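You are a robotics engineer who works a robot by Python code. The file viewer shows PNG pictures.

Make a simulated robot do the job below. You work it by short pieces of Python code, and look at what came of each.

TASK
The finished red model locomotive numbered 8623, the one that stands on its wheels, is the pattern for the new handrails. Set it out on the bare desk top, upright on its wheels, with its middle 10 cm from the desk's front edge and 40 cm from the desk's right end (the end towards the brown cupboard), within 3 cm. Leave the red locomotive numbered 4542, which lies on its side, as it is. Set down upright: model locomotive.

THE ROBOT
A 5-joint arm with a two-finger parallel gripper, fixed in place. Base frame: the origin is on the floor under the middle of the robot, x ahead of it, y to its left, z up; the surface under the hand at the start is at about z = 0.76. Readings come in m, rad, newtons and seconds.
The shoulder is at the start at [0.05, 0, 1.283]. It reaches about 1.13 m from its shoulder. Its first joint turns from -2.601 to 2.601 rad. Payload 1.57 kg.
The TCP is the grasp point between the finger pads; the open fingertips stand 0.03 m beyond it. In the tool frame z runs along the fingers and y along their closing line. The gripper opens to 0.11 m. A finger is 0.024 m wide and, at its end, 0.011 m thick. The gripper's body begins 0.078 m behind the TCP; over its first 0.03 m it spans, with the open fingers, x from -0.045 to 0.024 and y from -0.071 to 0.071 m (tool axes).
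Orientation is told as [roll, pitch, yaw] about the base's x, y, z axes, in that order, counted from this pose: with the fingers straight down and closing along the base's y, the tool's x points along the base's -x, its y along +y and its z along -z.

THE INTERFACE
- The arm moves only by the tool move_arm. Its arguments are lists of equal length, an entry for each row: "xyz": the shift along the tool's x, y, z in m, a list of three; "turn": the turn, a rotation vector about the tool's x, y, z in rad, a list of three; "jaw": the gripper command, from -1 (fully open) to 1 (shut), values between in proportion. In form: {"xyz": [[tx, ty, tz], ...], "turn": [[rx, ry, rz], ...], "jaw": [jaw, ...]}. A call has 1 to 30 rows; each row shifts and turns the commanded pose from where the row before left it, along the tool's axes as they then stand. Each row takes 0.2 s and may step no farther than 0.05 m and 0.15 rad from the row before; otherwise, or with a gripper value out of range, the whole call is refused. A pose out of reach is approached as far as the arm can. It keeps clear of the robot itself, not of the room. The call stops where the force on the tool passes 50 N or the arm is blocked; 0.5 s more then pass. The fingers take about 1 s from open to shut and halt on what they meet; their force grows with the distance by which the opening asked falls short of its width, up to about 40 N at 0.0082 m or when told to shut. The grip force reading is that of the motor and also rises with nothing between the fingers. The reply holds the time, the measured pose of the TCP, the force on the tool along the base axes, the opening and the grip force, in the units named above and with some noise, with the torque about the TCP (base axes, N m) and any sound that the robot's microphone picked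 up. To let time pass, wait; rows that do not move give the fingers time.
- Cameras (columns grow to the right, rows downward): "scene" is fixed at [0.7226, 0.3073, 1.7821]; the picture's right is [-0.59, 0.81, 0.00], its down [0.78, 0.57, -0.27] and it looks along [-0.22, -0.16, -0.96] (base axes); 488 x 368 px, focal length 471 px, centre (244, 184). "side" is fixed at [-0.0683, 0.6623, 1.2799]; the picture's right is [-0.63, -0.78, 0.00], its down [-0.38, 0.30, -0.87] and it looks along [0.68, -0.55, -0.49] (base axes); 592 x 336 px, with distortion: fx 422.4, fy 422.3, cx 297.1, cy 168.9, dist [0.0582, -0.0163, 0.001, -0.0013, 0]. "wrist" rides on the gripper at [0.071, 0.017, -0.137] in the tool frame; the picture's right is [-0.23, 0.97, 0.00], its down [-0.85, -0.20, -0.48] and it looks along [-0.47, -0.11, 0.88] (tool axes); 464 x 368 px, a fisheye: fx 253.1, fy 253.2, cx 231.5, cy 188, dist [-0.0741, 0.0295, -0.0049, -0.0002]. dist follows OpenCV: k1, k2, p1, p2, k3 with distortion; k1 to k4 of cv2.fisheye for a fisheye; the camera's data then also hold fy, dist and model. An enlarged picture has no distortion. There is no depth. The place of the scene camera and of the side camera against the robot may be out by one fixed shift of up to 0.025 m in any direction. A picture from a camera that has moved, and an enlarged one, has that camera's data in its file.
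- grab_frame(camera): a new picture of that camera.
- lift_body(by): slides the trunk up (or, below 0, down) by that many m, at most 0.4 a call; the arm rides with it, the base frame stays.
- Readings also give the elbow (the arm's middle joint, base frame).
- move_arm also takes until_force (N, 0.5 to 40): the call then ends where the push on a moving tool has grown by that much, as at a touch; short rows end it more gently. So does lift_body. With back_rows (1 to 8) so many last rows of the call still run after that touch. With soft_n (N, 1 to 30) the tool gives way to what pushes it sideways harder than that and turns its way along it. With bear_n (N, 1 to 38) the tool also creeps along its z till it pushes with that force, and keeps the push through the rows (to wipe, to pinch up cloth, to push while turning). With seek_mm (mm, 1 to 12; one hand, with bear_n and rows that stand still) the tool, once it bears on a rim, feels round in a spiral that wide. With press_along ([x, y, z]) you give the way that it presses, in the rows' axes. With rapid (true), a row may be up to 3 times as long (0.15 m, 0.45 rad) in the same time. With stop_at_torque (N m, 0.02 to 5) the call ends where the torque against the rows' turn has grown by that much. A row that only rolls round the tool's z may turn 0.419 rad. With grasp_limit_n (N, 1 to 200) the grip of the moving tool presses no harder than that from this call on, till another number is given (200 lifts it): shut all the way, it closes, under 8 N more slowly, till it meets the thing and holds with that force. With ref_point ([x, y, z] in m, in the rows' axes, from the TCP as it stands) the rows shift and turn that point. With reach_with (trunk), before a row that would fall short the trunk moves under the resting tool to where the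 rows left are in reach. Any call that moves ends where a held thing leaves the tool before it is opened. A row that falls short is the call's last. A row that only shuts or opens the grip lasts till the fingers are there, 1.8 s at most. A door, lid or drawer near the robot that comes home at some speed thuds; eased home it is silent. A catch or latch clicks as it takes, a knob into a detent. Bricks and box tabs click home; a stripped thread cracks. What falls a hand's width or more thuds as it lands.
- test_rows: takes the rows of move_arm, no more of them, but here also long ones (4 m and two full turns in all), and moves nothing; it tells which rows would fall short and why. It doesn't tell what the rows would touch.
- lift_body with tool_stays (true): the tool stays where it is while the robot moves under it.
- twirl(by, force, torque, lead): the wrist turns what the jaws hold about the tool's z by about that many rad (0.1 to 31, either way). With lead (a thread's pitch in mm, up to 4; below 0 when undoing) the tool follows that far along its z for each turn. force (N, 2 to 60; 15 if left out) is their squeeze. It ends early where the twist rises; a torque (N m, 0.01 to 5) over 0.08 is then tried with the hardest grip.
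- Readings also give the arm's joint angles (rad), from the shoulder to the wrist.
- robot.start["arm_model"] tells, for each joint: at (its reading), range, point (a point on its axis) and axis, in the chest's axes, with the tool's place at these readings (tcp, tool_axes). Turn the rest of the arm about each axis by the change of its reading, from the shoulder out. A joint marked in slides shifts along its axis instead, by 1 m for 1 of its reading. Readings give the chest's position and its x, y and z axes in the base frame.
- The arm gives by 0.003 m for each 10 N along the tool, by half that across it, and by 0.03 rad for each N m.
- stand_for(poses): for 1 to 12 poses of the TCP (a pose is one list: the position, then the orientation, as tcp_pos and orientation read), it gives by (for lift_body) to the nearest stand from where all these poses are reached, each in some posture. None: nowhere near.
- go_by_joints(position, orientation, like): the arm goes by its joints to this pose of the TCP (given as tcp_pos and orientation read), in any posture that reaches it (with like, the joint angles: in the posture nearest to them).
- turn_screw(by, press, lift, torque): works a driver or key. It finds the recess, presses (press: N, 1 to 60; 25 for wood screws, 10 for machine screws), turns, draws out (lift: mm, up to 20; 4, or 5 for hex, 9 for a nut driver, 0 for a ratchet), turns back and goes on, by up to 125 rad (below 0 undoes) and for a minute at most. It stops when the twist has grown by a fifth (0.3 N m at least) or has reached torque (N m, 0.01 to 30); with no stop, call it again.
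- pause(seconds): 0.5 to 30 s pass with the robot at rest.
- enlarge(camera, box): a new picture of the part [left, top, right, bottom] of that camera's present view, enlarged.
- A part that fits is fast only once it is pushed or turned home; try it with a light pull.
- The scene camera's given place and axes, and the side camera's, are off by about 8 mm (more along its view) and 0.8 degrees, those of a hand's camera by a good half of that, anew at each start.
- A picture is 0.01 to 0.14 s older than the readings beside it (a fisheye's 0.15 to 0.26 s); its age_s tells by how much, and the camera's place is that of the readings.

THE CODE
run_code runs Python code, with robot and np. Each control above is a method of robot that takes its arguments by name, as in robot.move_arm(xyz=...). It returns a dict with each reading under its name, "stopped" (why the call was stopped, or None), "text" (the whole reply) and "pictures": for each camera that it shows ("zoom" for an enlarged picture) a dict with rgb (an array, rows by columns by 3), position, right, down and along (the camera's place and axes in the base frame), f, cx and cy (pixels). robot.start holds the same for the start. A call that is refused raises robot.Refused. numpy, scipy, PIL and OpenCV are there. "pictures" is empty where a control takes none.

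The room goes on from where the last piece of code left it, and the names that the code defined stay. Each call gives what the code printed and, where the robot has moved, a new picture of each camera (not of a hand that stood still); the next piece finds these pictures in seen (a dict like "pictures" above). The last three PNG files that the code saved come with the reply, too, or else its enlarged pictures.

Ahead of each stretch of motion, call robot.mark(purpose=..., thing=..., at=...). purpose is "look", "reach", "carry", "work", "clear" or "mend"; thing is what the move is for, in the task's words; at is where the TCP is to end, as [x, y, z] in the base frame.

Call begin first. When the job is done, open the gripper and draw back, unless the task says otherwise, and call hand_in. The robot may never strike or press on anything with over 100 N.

Request:
begin()

```text
The code runs in /workdir/runs/start0.
t: 0.0
tcp_pos: [0.5372, 0.3146, 1.0447]
orientation: [0.001, 0.0, 0.0]
force: [-0.6, 0.5, -0.1]
moment: [0.03, -0.02, 0.02]
width: 0.11
grasp_force: 0.0
joint angles: [-0.574, 0.0, 0.0, 0.059, 0.0, -1.571, 0.574]
elbow: [0.452, 0.2606, 1.2839]
trunk travel left (down, up): [-0.778, 0.192]
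chest position: [0.0007, -0.0, 1.282]
chest axes: [[1.0, 0.0, 0.0001], [0.0, 1.0, 0.0], [-0.0001, 0.0, 1.0]]
at 0 s; pictures: scene, wrist, side
```

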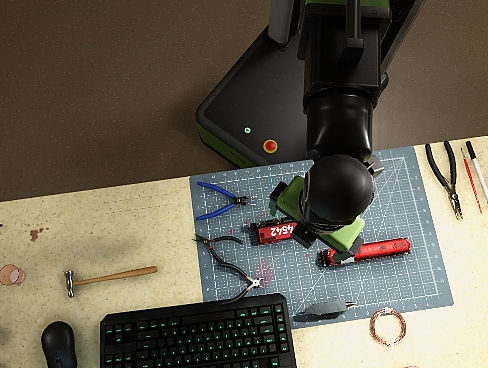

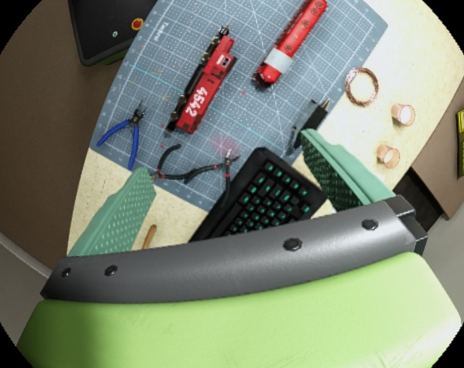

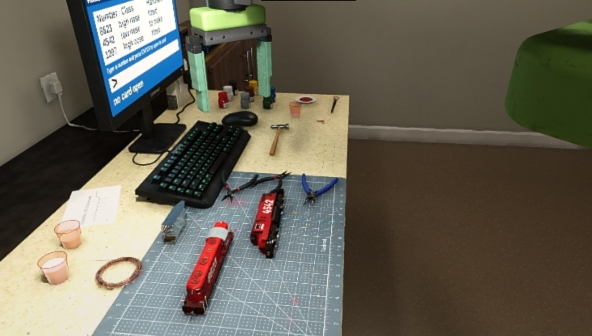

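```python
import json
from PIL import Image
print(robot.start.keys())
print(robot.start["arm_model"])
for k,v in robot.start["pictures"].items():
    print(k,{a:b for a,b in v.items() if a!='rgb'})
for k,v in robot.start["pictures"].items():
    im=Image.fromarray(v['rgb']); im.resize((im.width*3,im.height*3),Image.LANCZOS).save(f'{k}0.png')
```

```text
dict_keys(['stopped', 'text', 't', 'tcp_pos', 'orientation', 'force', 'moment', 'width', 'grasp_force', 'joint angles', 'elbow', 'trunk travel left (down, up)', 'chest position', 'chest axes', 'pictures', 'arm_model'])
{'at': [-0.57352, 0.0, 0.0, 0.05986, 0.00017, -1.57062, 0.57352], 'range': [[-2.56563, 2.56563], [0.0, 0.0], [0.0, 0.0], [0.0, 0.38397], [-2.86234, 2.86234], [-2.00713, 2.00713], [-3.00197, 3.00197]], 'point': [[0.0501, 0.0, -0.1099], [0.0502, -0.0001, 0.0001], [0.3862, 0.217, 0.0001], [0.4532, 0.2603, 0.0001], [0.4532, 0.2603, 0.0001], [0.5372, 0.3145, 0.0001], [0.5372, 0.3145, -0.0649]], 'axis': [[-0.0001, 0.0, -1.0], [0.0, 0.0, 0.0], [0.0, 0.0, 0.0], [0.84, 0.5425, -0.0001], [0.84, 0.5425, -0.0001], [0.5425, -0.84, -0.0002], [-0.0001, 0.0002, -1.0]], 'slides': [False, False, False, True, False, False, False], 'tcp': [0.5372, 0.3146, -0.2379], 'tool_axes': [[-1.0, 0.0, 0.0001], [0.0, 1.0, 0.0002], [-0.0001, 0.0002, -1.0]]}
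scene {'position': array([0.7226, 0.3073, 1.7821]), 'right': array([-0.5904,  0.8071,  0.    ]), 'down': array([ 0.7776,  0.5688, -0.2679]), 'along': array([-0.2162, -0.1581, -0.9635]), 'f': 471.1, 'cx': 244.0, 'cy': 184.0, 'age_s': 0.091}
wrist {'position': array([0.4658, 0.3296, 1.1831]), 'right': array([2.273e-01, 9.738e-01, 6.000e-04]), 'down': array([ 0.8546, -0.1998,  0.4793]), 'along': array([ 0.4668, -0.1084, -0.8776]), 'f': 253.1, 'cx': 231.5, 'cy': 188.0, 'fy': 253.2, 'dist': array([-0.0741,  0.0295, -0.0049, -0.0002]), 'model': 'fisheye', 'age_s': 0.222}
side {'position': array([-0.0683,  0.6623,  1.2799]), 'right': array([-0.6265, -0.7794,  0.    ]), 'down': array([-0.3782,  0.3041, -0.8743]), 'along': array([ 0.6815, -0.5478, -0.4853]), 'f': 422.4, 'cx': 297.1, 'cy': 168.9, 'fy': 422.3, 'dist': array([ 0.0582, -0.0163,  0.001 , -0.0013,  0.    ]), 'model': 'radial', 'age_s': 0.049}
at 0 s; pictures: scene0.png, wrist0.png, side0.png
```

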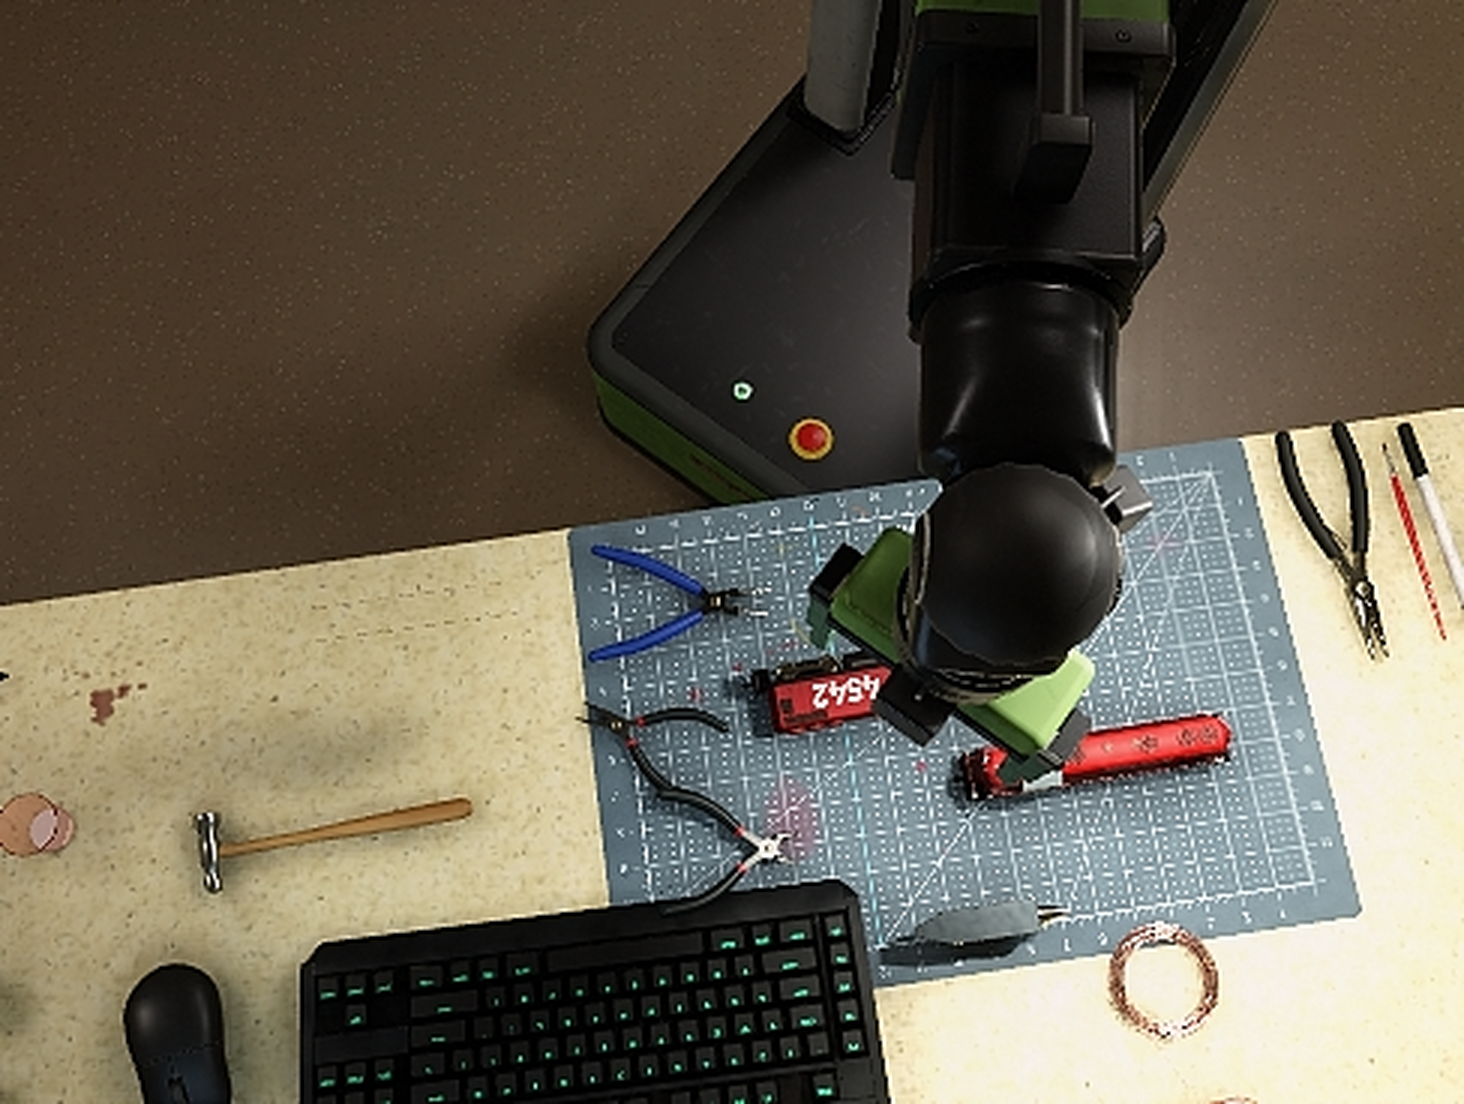

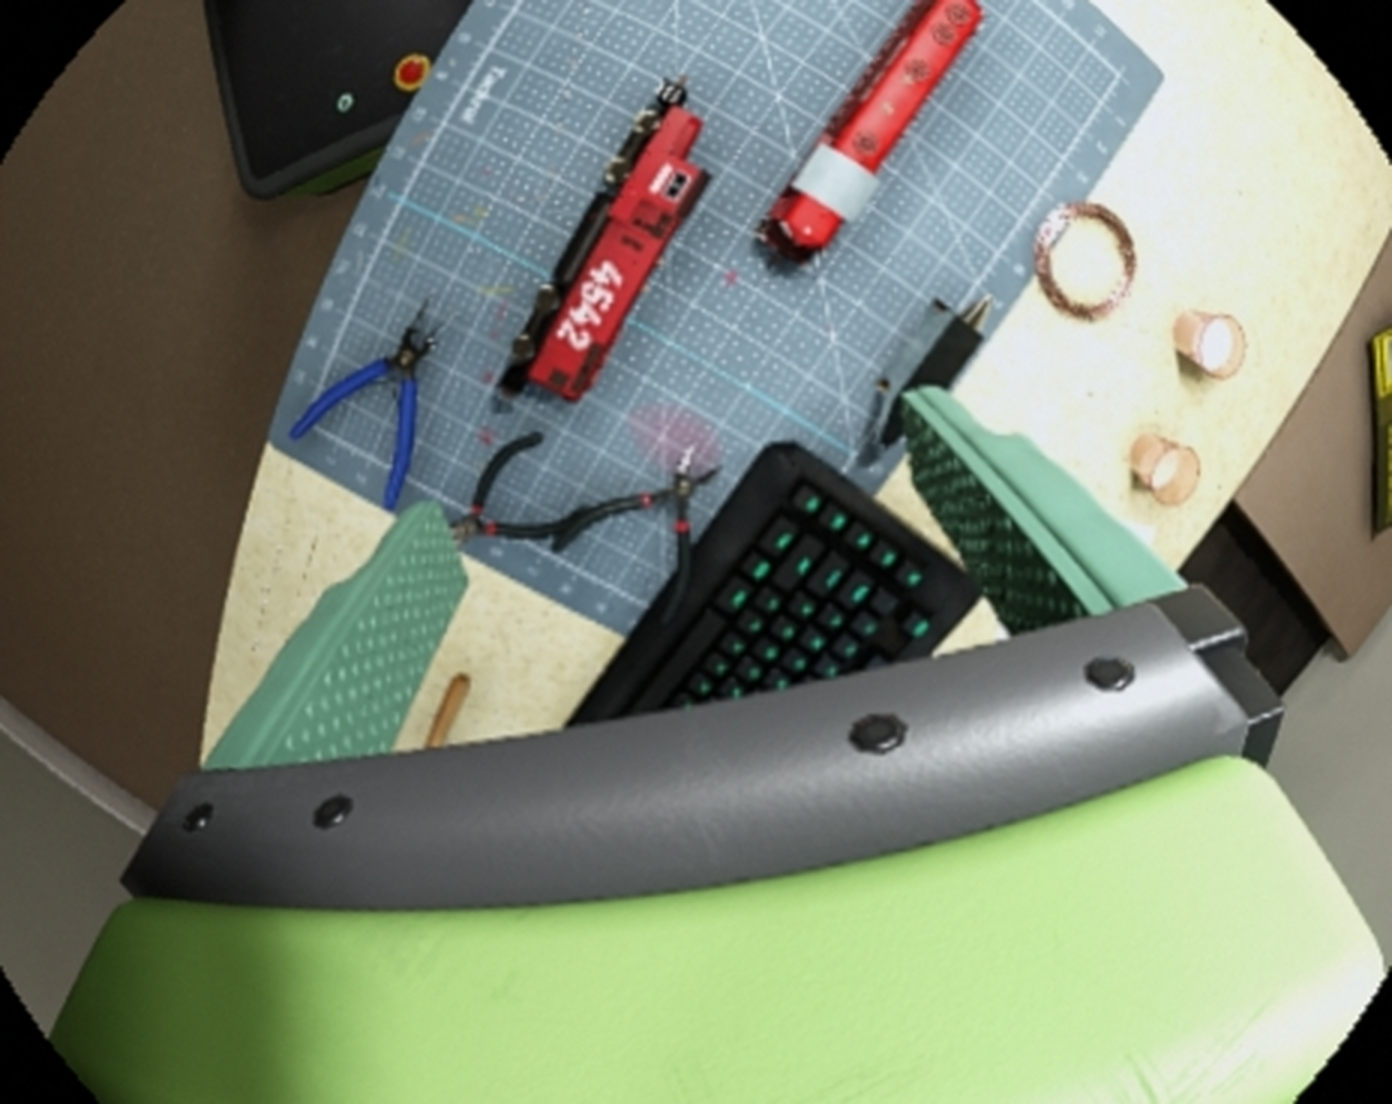

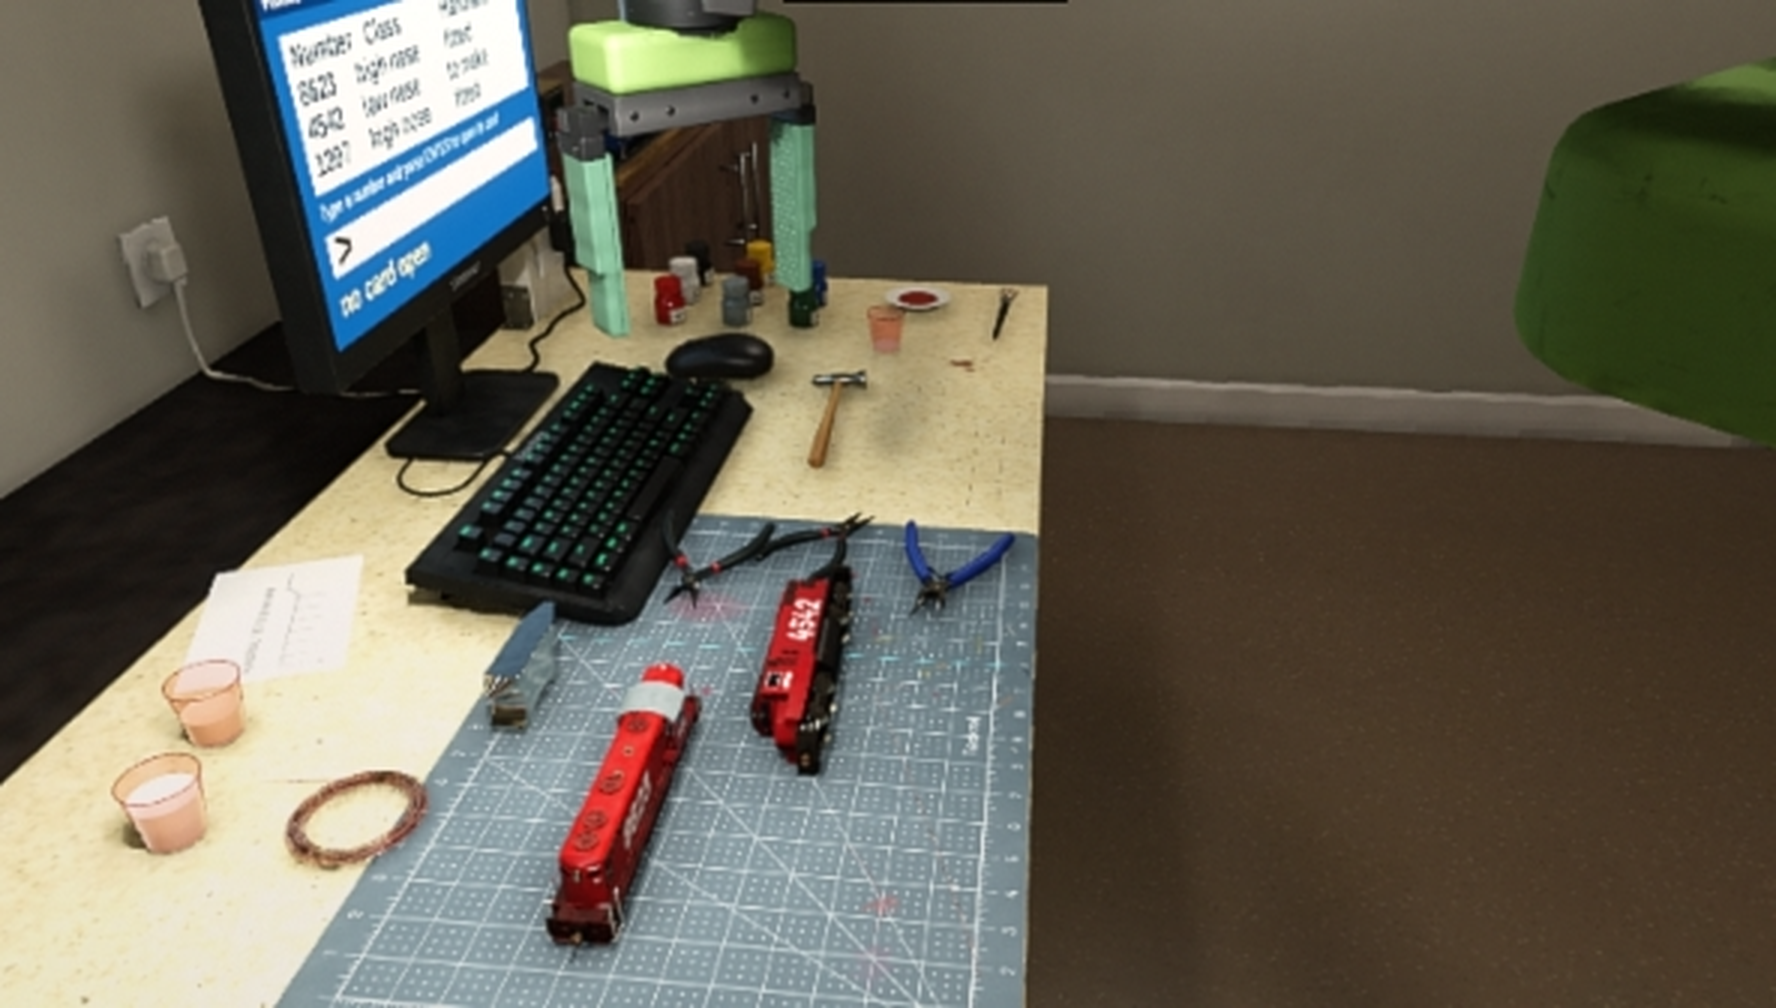

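```python
import cv2
S=robot.start["pictures"]
def ray(c,u,v):
    fx=c['f']; fy=c.get('fy',fx)
    K=np.array([[fx,0,c['cx']],[0,fy,c['cy']],[0,0,1.]])
    p=np.array([[[u,v]]],float)
    m=c.get('model')
    if m=='fisheye': n=cv2.fisheye.undistortPoints(p,K,np.array(c['dist'],float))[0,0]
    elif m=='radial': n=cv2.undistortPoints(p,K,np.array(c['dist'],float))[0,0]
    else: n=[(u-c['cx'])/fx,(v-c['cy'])/fy]
    d=n[0]*np.array(c['right'])+n[1]*np.array(c['down'])+np.array(c['along'])
    return np.array(c['position'],float),d/np.linalg.norm(d)
def onz(c,u,v,z=0.76):
    o,d=ray(c,u,v); return o+d*(z-o[2])/d[2]
def proj(c,P):
    P=np.atleast_2d(np.array(P,float))-np.array(c['position'])
    X=np.stack([P@np.array(c['right']),P@np.array(c['down']),P@np.array(c['along'])],1)
    fx=c['f']; fy=c.get('fy',fx)
    K=np.array([[fx,0,c['cx']],[0,fy,c['cy']],[0,0,1.]])
    m=c.get('model')
    if m=='fisheye': return cv2.fisheye.projectPoints(X[None],np.zeros(3),np.zeros(3),K,np.array(c['dist'],float))[0][0]
    return cv2.projectPoints(X,np.zeros(3),np.zeros(3),K,np.array(c['dist'],float) if m=='radial' else None)[0][:,0]
Z={}
def zoom(name,cam,box):
    r=robot.enlarge(camera=cam,box=box); z=r['pictures']['zoom']; Z[name]=z
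    print(name,z['rgb'].shape,{a:b for a,b in z.items() if a!='rgb'})
    im=Image.fromarray(z['rgb']); im.resize((im.width*2,im.height*2),Image.LANCZOS).save(name+'.png')
    return z
zoom('s_end','side',[260,80,370,160])
zoom('s_loco','side',[150,210,270,325])
zoom('c_loco','scene',[310,215,420,290])
for n,(u,v) in dict(corner=(1047/3,286/3),matc=(1036/3,533/3),front=(1026/3,1000/3),endb=(640/3,270/3)).items():
    print(n,onz(S['side'],u-.33,v-.33))
for n,(u,v) in dict(f0=(0,605/3),matc=(570/3,529/3),matc2=(1241/3,436/3),matc3=(1361/3,914/3),f1=(1463/3,407/3)).items():
    print(n,onz(S['scene'],u-.33,v-.33))
```

```text
s_end (335, 592, 3) {'position': array([-0.0683,  0.6623,  1.2799]), 'right': array([-0.6265, -0.7794,  0.    ]), 'down': array([-0.3782,  0.3041, -0.8743]), 'along': array([ 0.6815, -0.5478, -0.4853]), 'f': 1768.4, 'cx': 221.0, 'cy': 371.6, 'age_s': 0.049}
s_loco (335, 592, 3) {'position': array([-0.0683,  0.6623,  1.2799]), 'right': array([-0.6265, -0.7794,  0.    ]), 'down': array([-0.3782,  0.3041, -0.8743]), 'along': array([ 0.6815, -0.5478, -0.4853]), 'f': 1238.9, 'cx': 549.1, 'cy': -119.5, 'age_s': 0.049}
c_loco (368, 488, 3) {'position': array([0.7226, 0.3073, 1.7821]), 'right': array([-0.5904,  0.8071,  0.    ]), 'down': array([ 0.7776,  0.5688, -0.2679]), 'along': array([-0.2162, -0.1581, -0.9635]), 'f': 2089.8, 'cx': -292.8, 'cy': -119.9, 'age_s': 0.091}
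corner [ 0.98097209 -0.42566234  0.76      ]
matc [0.55520126 0.01071139 0.76      ]
front [0.22926098 0.33811874 0.76      ]
endb [ 1.34694331 -0.06478769  0.76      ]
f0 [ 0.8471593  -0.27628986  0.76      ]
matc [0.55066663 0.02928938 0.76      ]
matc2 [0.18752622 0.39951539 0.76      ]
matc3 [0.44534676 0.64983867 0.76      ]
f1 [0.06566719 0.52577593 0.76      ]
at 0 s; pictures: s_end.png, s_loco.png, c_loco.png
```

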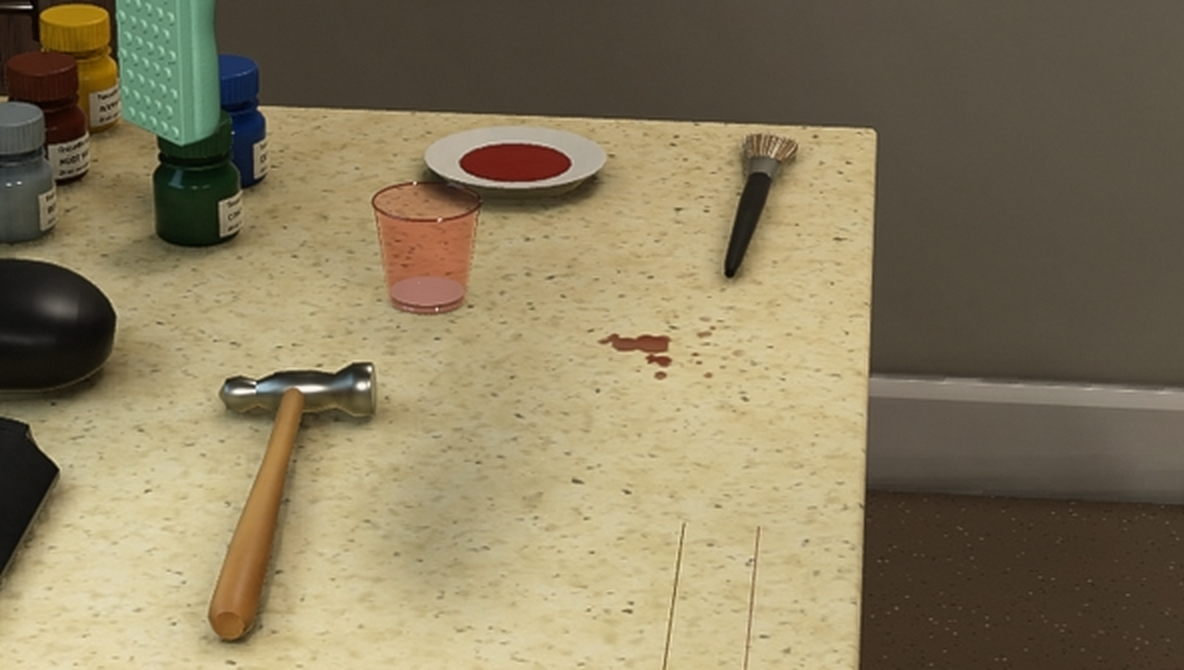

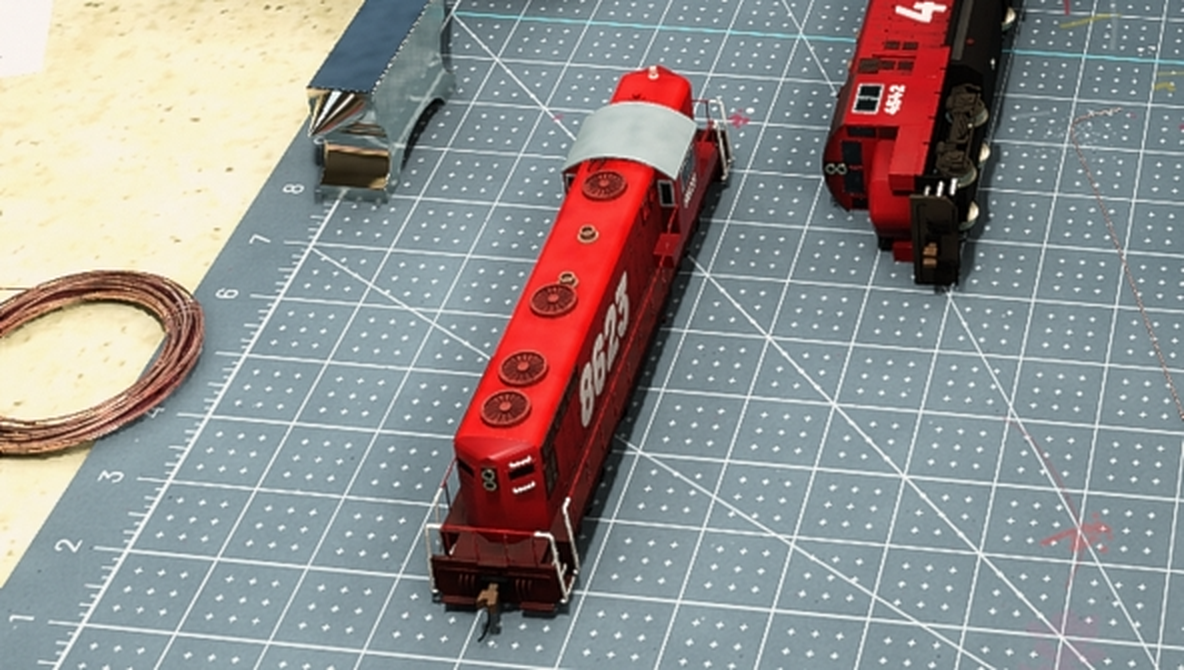

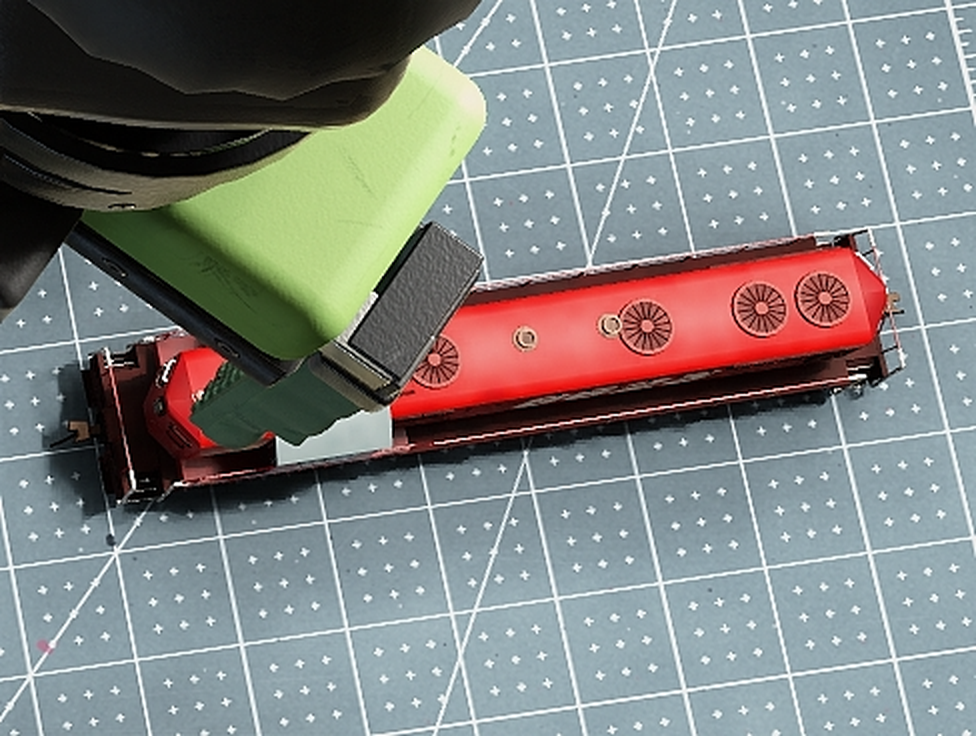

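```python
zoom('c_tgt','scene',[0,160,220,325])
zoom('s_tgt','side',[240,115,370,200])
zoom('w_loco','wrist',[230,0,360,110])
```

```text
c_tgt (368, 488, 3) {'position': array([0.7226, 0.3073, 1.7821]), 'right': array([-0.5904,  0.8071,  0.    ]), 'down': array([ 0.7776,  0.5688, -0.2679]), 'along': array([-0.2162, -0.1581, -0.9635]), 'f': 1044.9, 'cx': 541.2, 'cy': 54.2, 'age_s': 0.091}
s_tgt (335, 592, 3) {'position': array([-0.0683,  0.6623,  1.2799]), 'right': array([-0.6265, -0.7794,  0.    ]), 'down': array([-0.3782,  0.3041, -0.8743]), 'along': array([ 0.6815, -0.5478, -0.4853]), 'f': 1662.8, 'cx': 264.9, 'cy': 212.1, 'age_s': 0.049}
w_loco (464, 464, 3) {'position': array([0.4658, 0.3296, 1.1831]), 'right': array([2.273e-01, 9.738e-01, 6.000e-04]), 'down': array([ 0.8546, -0.1998,  0.4793]), 'along': array([ 0.4668, -0.1084, -0.8776]), 'f': 567.8, 'cx': 13.2, 'cy': 645.8, 'age_s': 0.222}
at 0 s; pictures: c_tgt.png, s_tgt.png, w_loco.png
```

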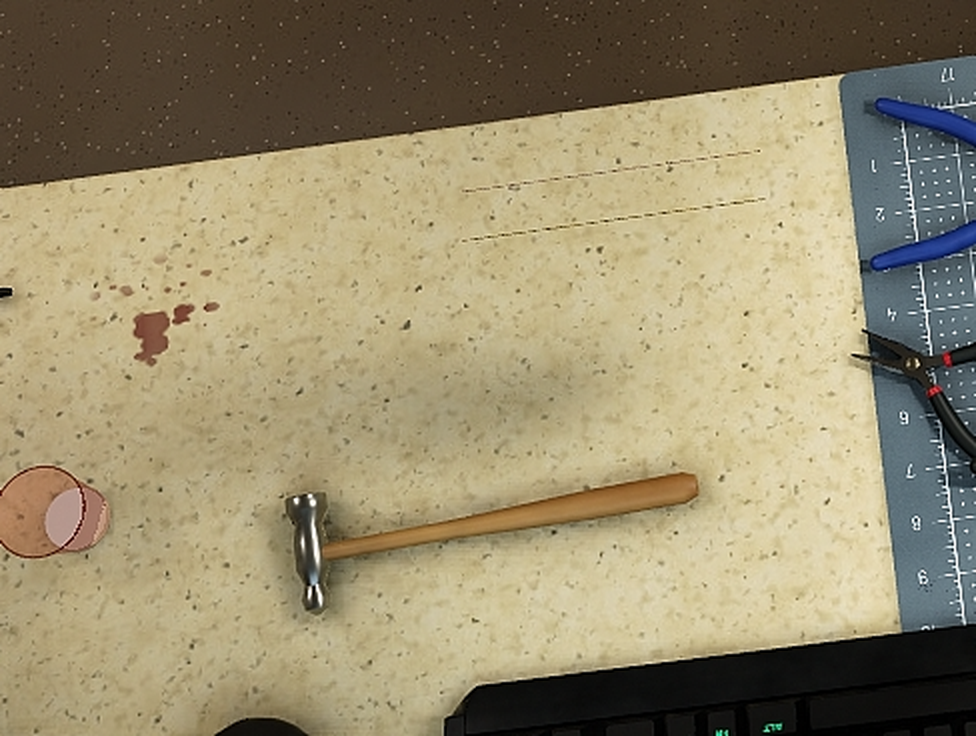

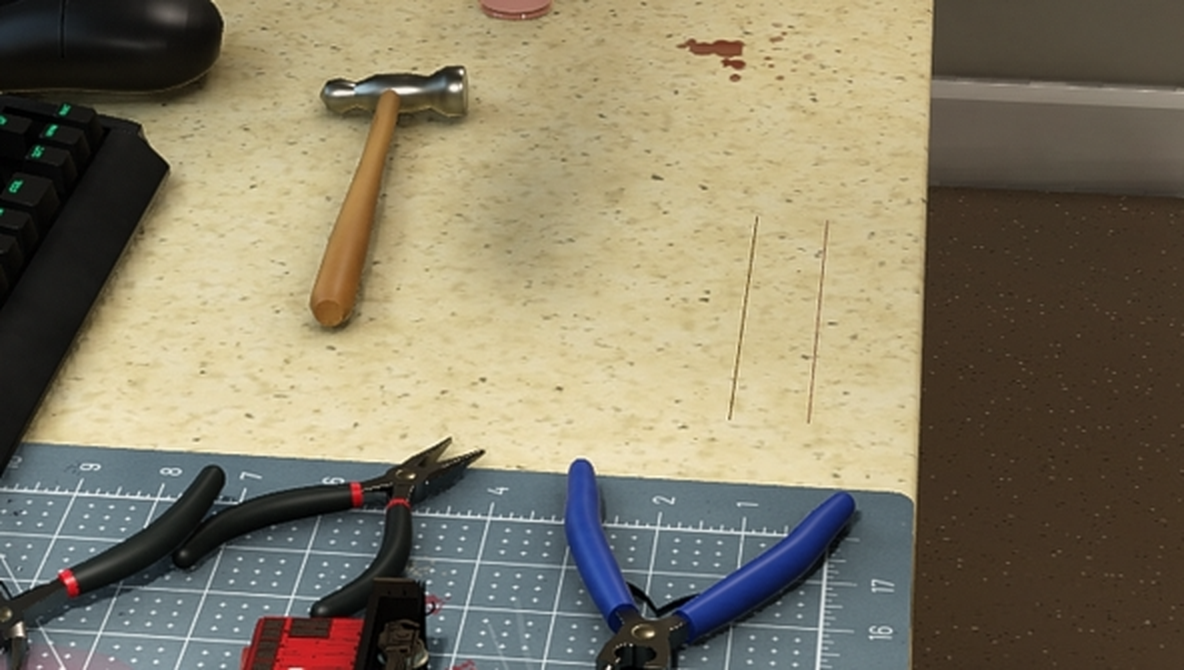

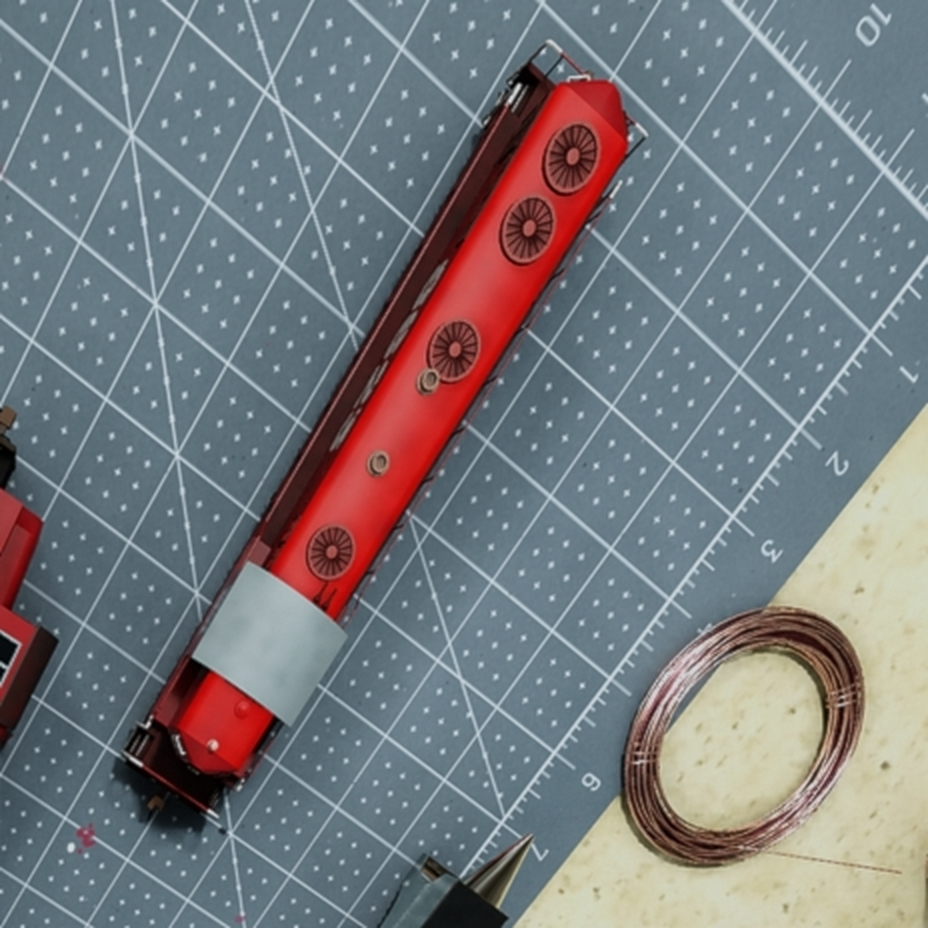

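```python
zoom('w_a','wrist',[80,70,250,230])
zoom('w_b','wrist',[110,0,250,110])
zoom('w_c','wrist',[290,0,420,120])
```

```text
w_a (464, 464, 3) {'position': array([0.4658, 0.3296, 1.1831]), 'right': array([2.273e-01, 9.738e-01, 6.000e-04]), 'down': array([ 0.8546, -0.1998,  0.4793]), 'along': array([ 0.4668, -0.1084, -0.8776]), 'f': 532.2, 'cx': 420.8, 'cy': 343.2, 'age_s': 0.222}
w_b (464, 464, 3) {'position': array([0.4658, 0.3296, 1.1831]), 'right': array([2.273e-01, 9.738e-01, 6.000e-04]), 'down': array([ 0.8546, -0.1998,  0.4793]), 'along': array([ 0.4668, -0.1084, -0.8776]), 'f': 567.4, 'cx': 409.4, 'cy': 639.7, 'age_s': 0.222}
w_c (464, 464, 3) {'position': array([0.4658, 0.3296, 1.1831]), 'right': array([2.273e-01, 9.738e-01, 6.000e-04]), 'down': array([ 0.8546, -0.1998,  0.4793]), 'along': array([ 0.4668, -0.1084, -0.8776]), 'f': 386.8, 'cx': -94.5, 'cy': 564.9, 'age_s': 0.222}
at 0 s; pictures: w_a.png, w_b.png, w_c.png
```

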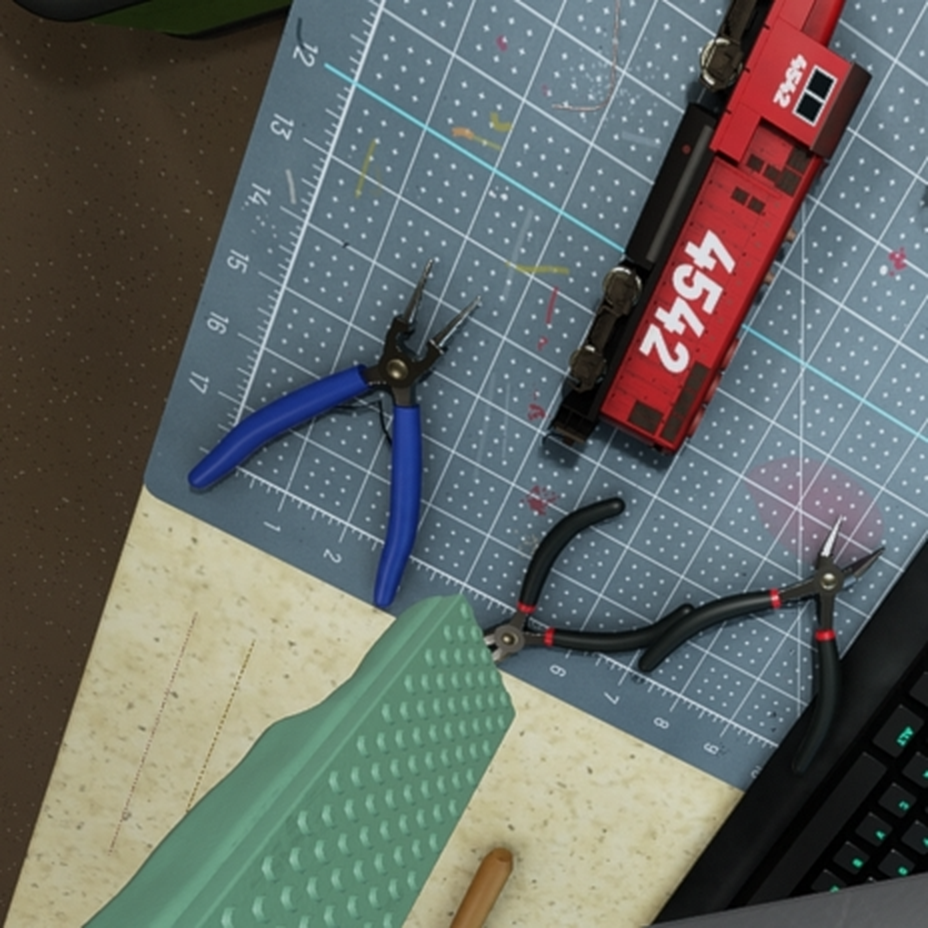

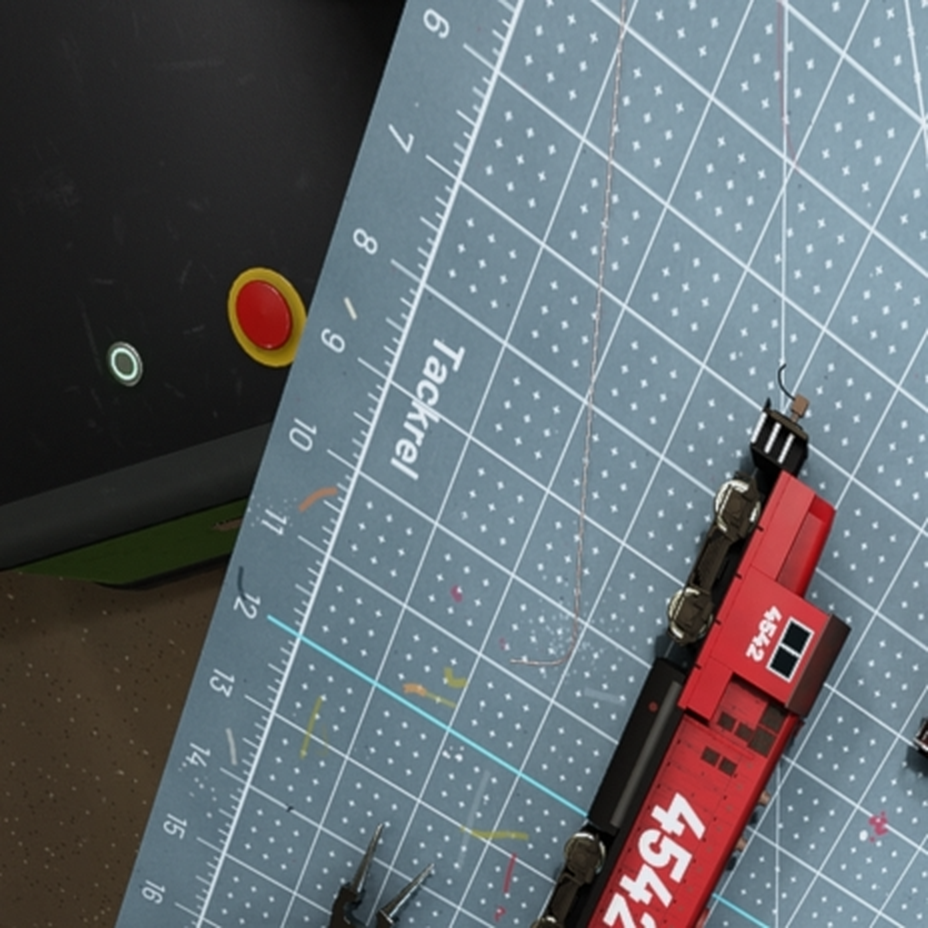

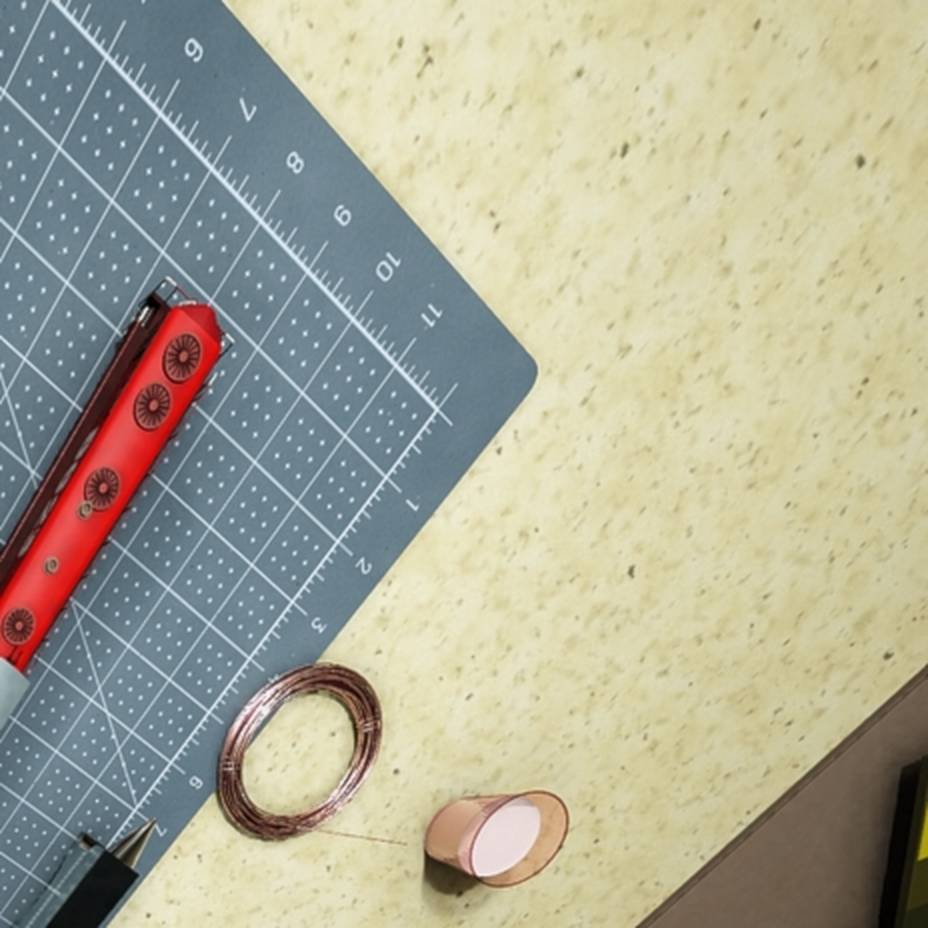

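```python
zoom('c_a','scene',[170,165,350,310])
zoom('c_b','scene',[300,140,488,330])
zoom('s_f','side',[170,0,300,120])
```

```text
c_a (368, 488, 3) {'position': array([0.7226, 0.3073, 1.7821]), 'right': array([-0.5904,  0.8071,  0.    ]), 'down': array([ 0.7776,  0.5688, -0.2679]), 'along': array([-0.2162, -0.1581, -0.9635]), 'f': 1195.5, 'cx': 203.4, 'cy': 48.2, 'age_s': 0.091}
c_b (368, 488, 3) {'position': array([0.7226, 0.3073, 1.7821]), 'right': array([-0.5904,  0.8071,  0.    ]), 'down': array([ 0.7776,  0.5688, -0.2679]), 'along': array([-0.2162, -0.1581, -0.9635]), 'f': 912.4, 'cx': 15.4, 'cy': 85.2, 'age_s': 0.091}
s_f (335, 592, 3) {'position': array([-0.0683,  0.6623,  1.2799]), 'right': array([-0.6265, -0.7794,  0.    ]), 'down': array([-0.3782,  0.3041, -0.8743]), 'along': array([ 0.6815, -0.5478, -0.4853]), 'f': 1188.6, 'cx': 469.3, 'cy': 471.4, 'age_s': 0.049}
at 0 s; pictures: c_a.png, c_b.png, s_f.png
```

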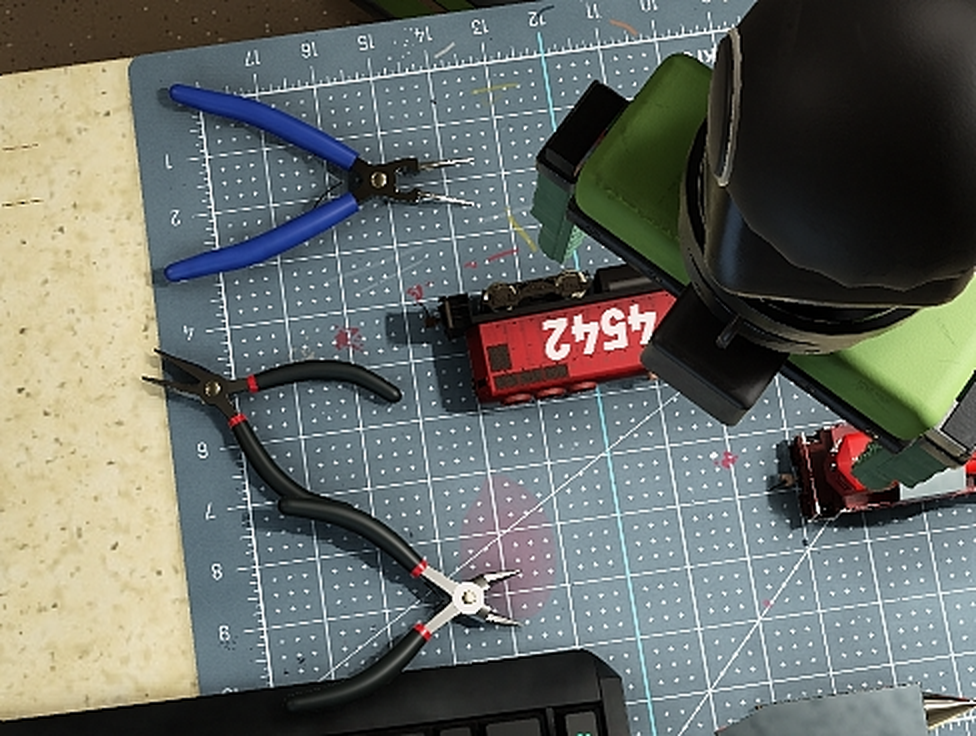

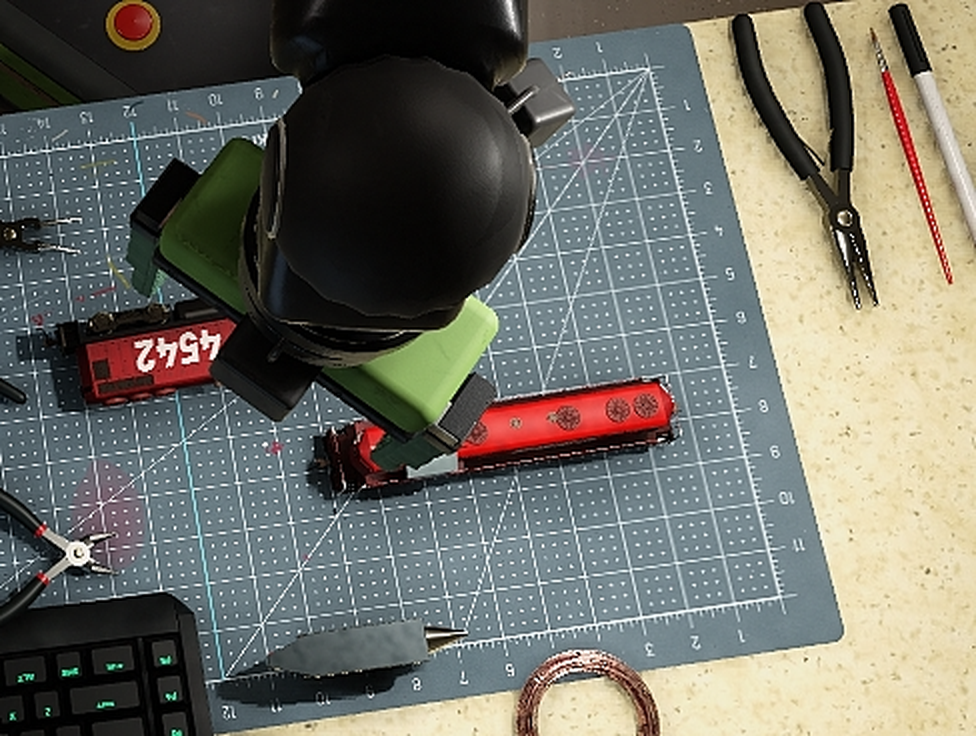

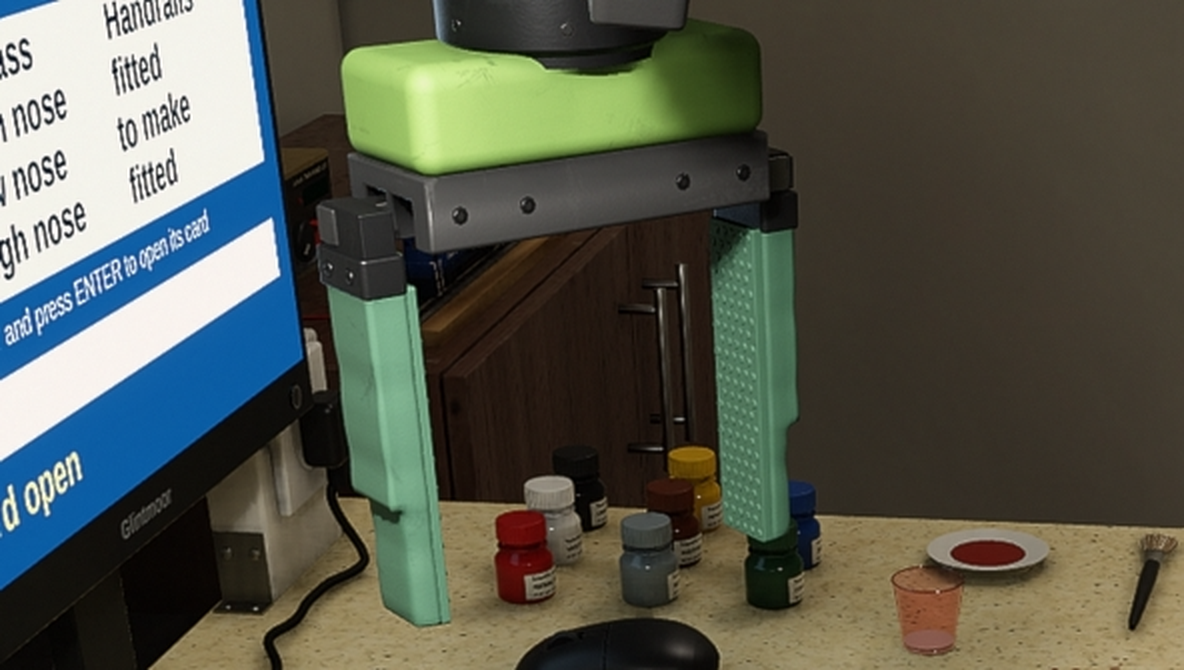

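```python
from scipy.optimize import least_squares
from scipy.spatial.transform import Rotation as Rot
from scipy import ndimage as ndi
zoom('s_m','side',[200,230,390,336])
def camof(n): return {'c':'scene','s':'side','w':'wrist'}[n[0]]
def adj(c,p):
    R=Rot.from_rotvec(p[3:6]).as_matrix(); d=dict(c)
    d['position']=np.array(c['position'])+p[:3]
    for k in('right','down','along'): d[k]=R@np.array(c[k])
    return d
idx={'scene':0,'side':6,'wrist':12}
def C(n,x): return adj(Z[n],x[idx[camof(n)]:idx[camof(n)]+6])
def matP(x,i,j):
    ox,oy,oz,th,s=x[18:23]
    a=np.array([np.cos(th),np.sin(th),0]); b=np.array([-np.sin(th),np.cos(th),0])
    return np.array([ox,oy,oz])+s*(np.multiply.outer(i,a)+np.multiply.outer(j,b))
def h(u,v): return np.array([(u+.5)/2-.5,(v+.5)/2-.5])
obs=[('c_b',0,0,649,68),('c_b',0,12,780,596),('c_b',12,12,223,681),('c_b',12,0,135,138),('c_a',12,0,543,56),('c_a',17,0,256,91),
('w_c',0,12,437,408),('w_b',12,0,300,637),('w_b',6,0,497,72),('w_a',12,0,357,84),('w_a',18,9,730,724),('w_loco',6.93,12,505,815),
('s_tgt',18,1,743,531),('s_tgt',18,2,658,526),('s_tgt',18,4,490,515),('s_loco',7,12,311,243),('s_loco',1,12,79,622)]
obs=[(n,i,j,*h(u,v)) for n,i,j,u,v in obs]
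x0=np.zeros(23); x0[18:]=[0.222,0.40,0.762,-0.795,0.0254]
def res(x,obs,sg=1.):
    r=[]
    for n in set(o[0] for o in obs):
        A=np.array([o[1:] for o in obs if o[0]==n],float)
        r+=list(((proj(C(n,x),matP(x,A[:,0],A[:,1]))-A[:,2:])/sg).ravel())
    r+=list(x[0:3]/0.015)+list(x[3:6]/0.01)+list(x[6:9]/0.015)+list(x[9:12]/0.01)+list(x[12:15]/0.003)+list(x[15:18]/0.006)
    r+=[(x[20]-0.762)/0.005,(x[22]-0.0254)/0.0003]
    return np.array(r)
s=least_squares(res,x0,args=(obs,),x_scale=0.01); X=s.x
np.set_printoptions(precision=4,suppress=True,linewidth=150)
print(X[:18].reshape(3,6),X[18:]); print(s.fun)
def rect(n,x,ppi=40):
    I,J=np.meshgrid(np.arange(-1,19,1/ppi),np.arange(-1,13,1/ppi))
    uv=proj(C(n,x),matP(x,I.ravel(),J.ravel())).reshape(*I.shape,2).astype(np.float32)
    return cv2.remap(Z[n]['rgb'],uv[...,0],uv[...,1],cv2.INTER_CUBIC)
names=['c_a','c_b','c_loco','w_a','w_b','w_c','w_loco','s_tgt','s_loco','s_m']
def detect(x):
    out=[]
    t=np.arange(-12,13); g=np.exp(-t**2/(2*1.1**2)); T=np.maximum(g[None,:],g[:,None]).astype(np.float32)
    for n in names:
        im=rect(n,x).mean(2).astype(np.float32)
        M=cv2.matchTemplate(im,T,cv2.TM_CCOEFF_NORMED)
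        k=0
        for i in range(1,18):
            for j in range(1,12):
                cx=(i+1)*40-12; cy=(j+1)*40-12
                W=M[cy-7:cy+8,cx-7:cx+8]; a,b=np.unravel_index(W.argmax(),W.shape)
                if W.max()<0.72 or a in(0,14) or b in(0,14) or im[cy-4:cy+29,cx-4:cx+29].min()<25: continue
                da=.5*(W[a-1,b]-W[a+1,b])/(W[a-1,b]-2*W[a,b]+W[a+1,b]); db=.5*(W[a,b-1]-W[a,b+1])/(W[a,b-1]-2*W[a,b]+W[a,b+1])
                uv=proj(C(n,x),matP(x,i+(b-7+db)/40,j+(a-7+da)/40))[0]
                out.append((n,i,j,*uv)); k+=1
        print(n,k,end='; ')
    return out
for it in range(2):
    ob2=detect(X)
    s=least_squares(res,X,args=(ob2,1.),x_scale=0.01,loss='soft_l1'); X=s.x
    print(); print(X[:18].reshape(3,6),X[18:],np.std(s.fun[:-20]),np.abs(s.fun[:-20]).max())
```

```text
s_m (335, 592, 3) {'position': array([-0.0683,  0.6623,  1.2799]), 'right': array([-0.6265, -0.7794,  0.    ]), 'down': array([-0.3782,  0.3041, -0.8743]), 'along': array([ 0.6815, -0.5478, -0.4853]), 'f': 1321.9, 'cx': 302.2, 'cy': -186.9, 'age_s': 0.049}
[[-0.0176 -0.0029 -0.0026  0.0006  0.0073  0.0104]
 [-0.0166 -0.     -0.005  -0.0008 -0.0007  0.0072]
 [ 0.0014  0.0001 -0.0008  0.0038  0.0064 -0.007 ]] [ 0.2031  0.3888  0.7651 -0.7868  0.0255]
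[ 0.1653 -0.0606  0.1136 -0.1055 -0.327   0.3442  0.2601  0.0775 -0.2689 -0.1322 -0.7481  0.0146  0.7252 -1.5496  0.1747  0.204  -0.2842 -0.7311
  0.2995  0.4779 -0.1666  0.0986  0.0407  0.5385  0.5323 -0.4792 -0.3233  0.0342 -0.3356 -1.0593  0.2651  0.8541  0.157   1.1274 -1.1724 -0.1929
 -0.1736  0.0593  0.7349  1.0387 -1.1042 -0.0004 -0.3361 -0.0753 -0.0712  0.7169  0.4553  0.0387 -0.271   0.6252  1.0663 -1.1701  0.6216  0.4521]
c_a 0; c_b 0; c_loco 0; w_a 5; w_b 2; w_c 2; w_loco 0; s_tgt 0; s_loco 0; s_m 0; 
[[-0.      0.      0.      0.      0.      0.    ]
 [ 0.      0.      0.      0.      0.      0.    ]
 [ 0.      0.     -0.0009  0.0023  0.003   0.    ]] [ 0.2024  0.3863  0.7649 -0.7814  0.0256] 0.1504399742647092 0.3939895115880745
c_a 0; c_b 0; c_loco 0; w_a 7; w_b 3; w_c 8; w_loco 0; s_tgt 0; s_loco 0; s_m 0; 
[[ 0.      0.      0.      0.      0.      0.    ]
 [ 0.      0.      0.      0.      0.      0.    ]
 [-0.     -0.     -0.0009  0.0031  0.0028 -0.    ]] [ 0.2024  0.3867  0.7649 -0.7813  0.0256] 0.11071152640445218 0.2619949341408585
at 0 s; pictures: s_m.png
```

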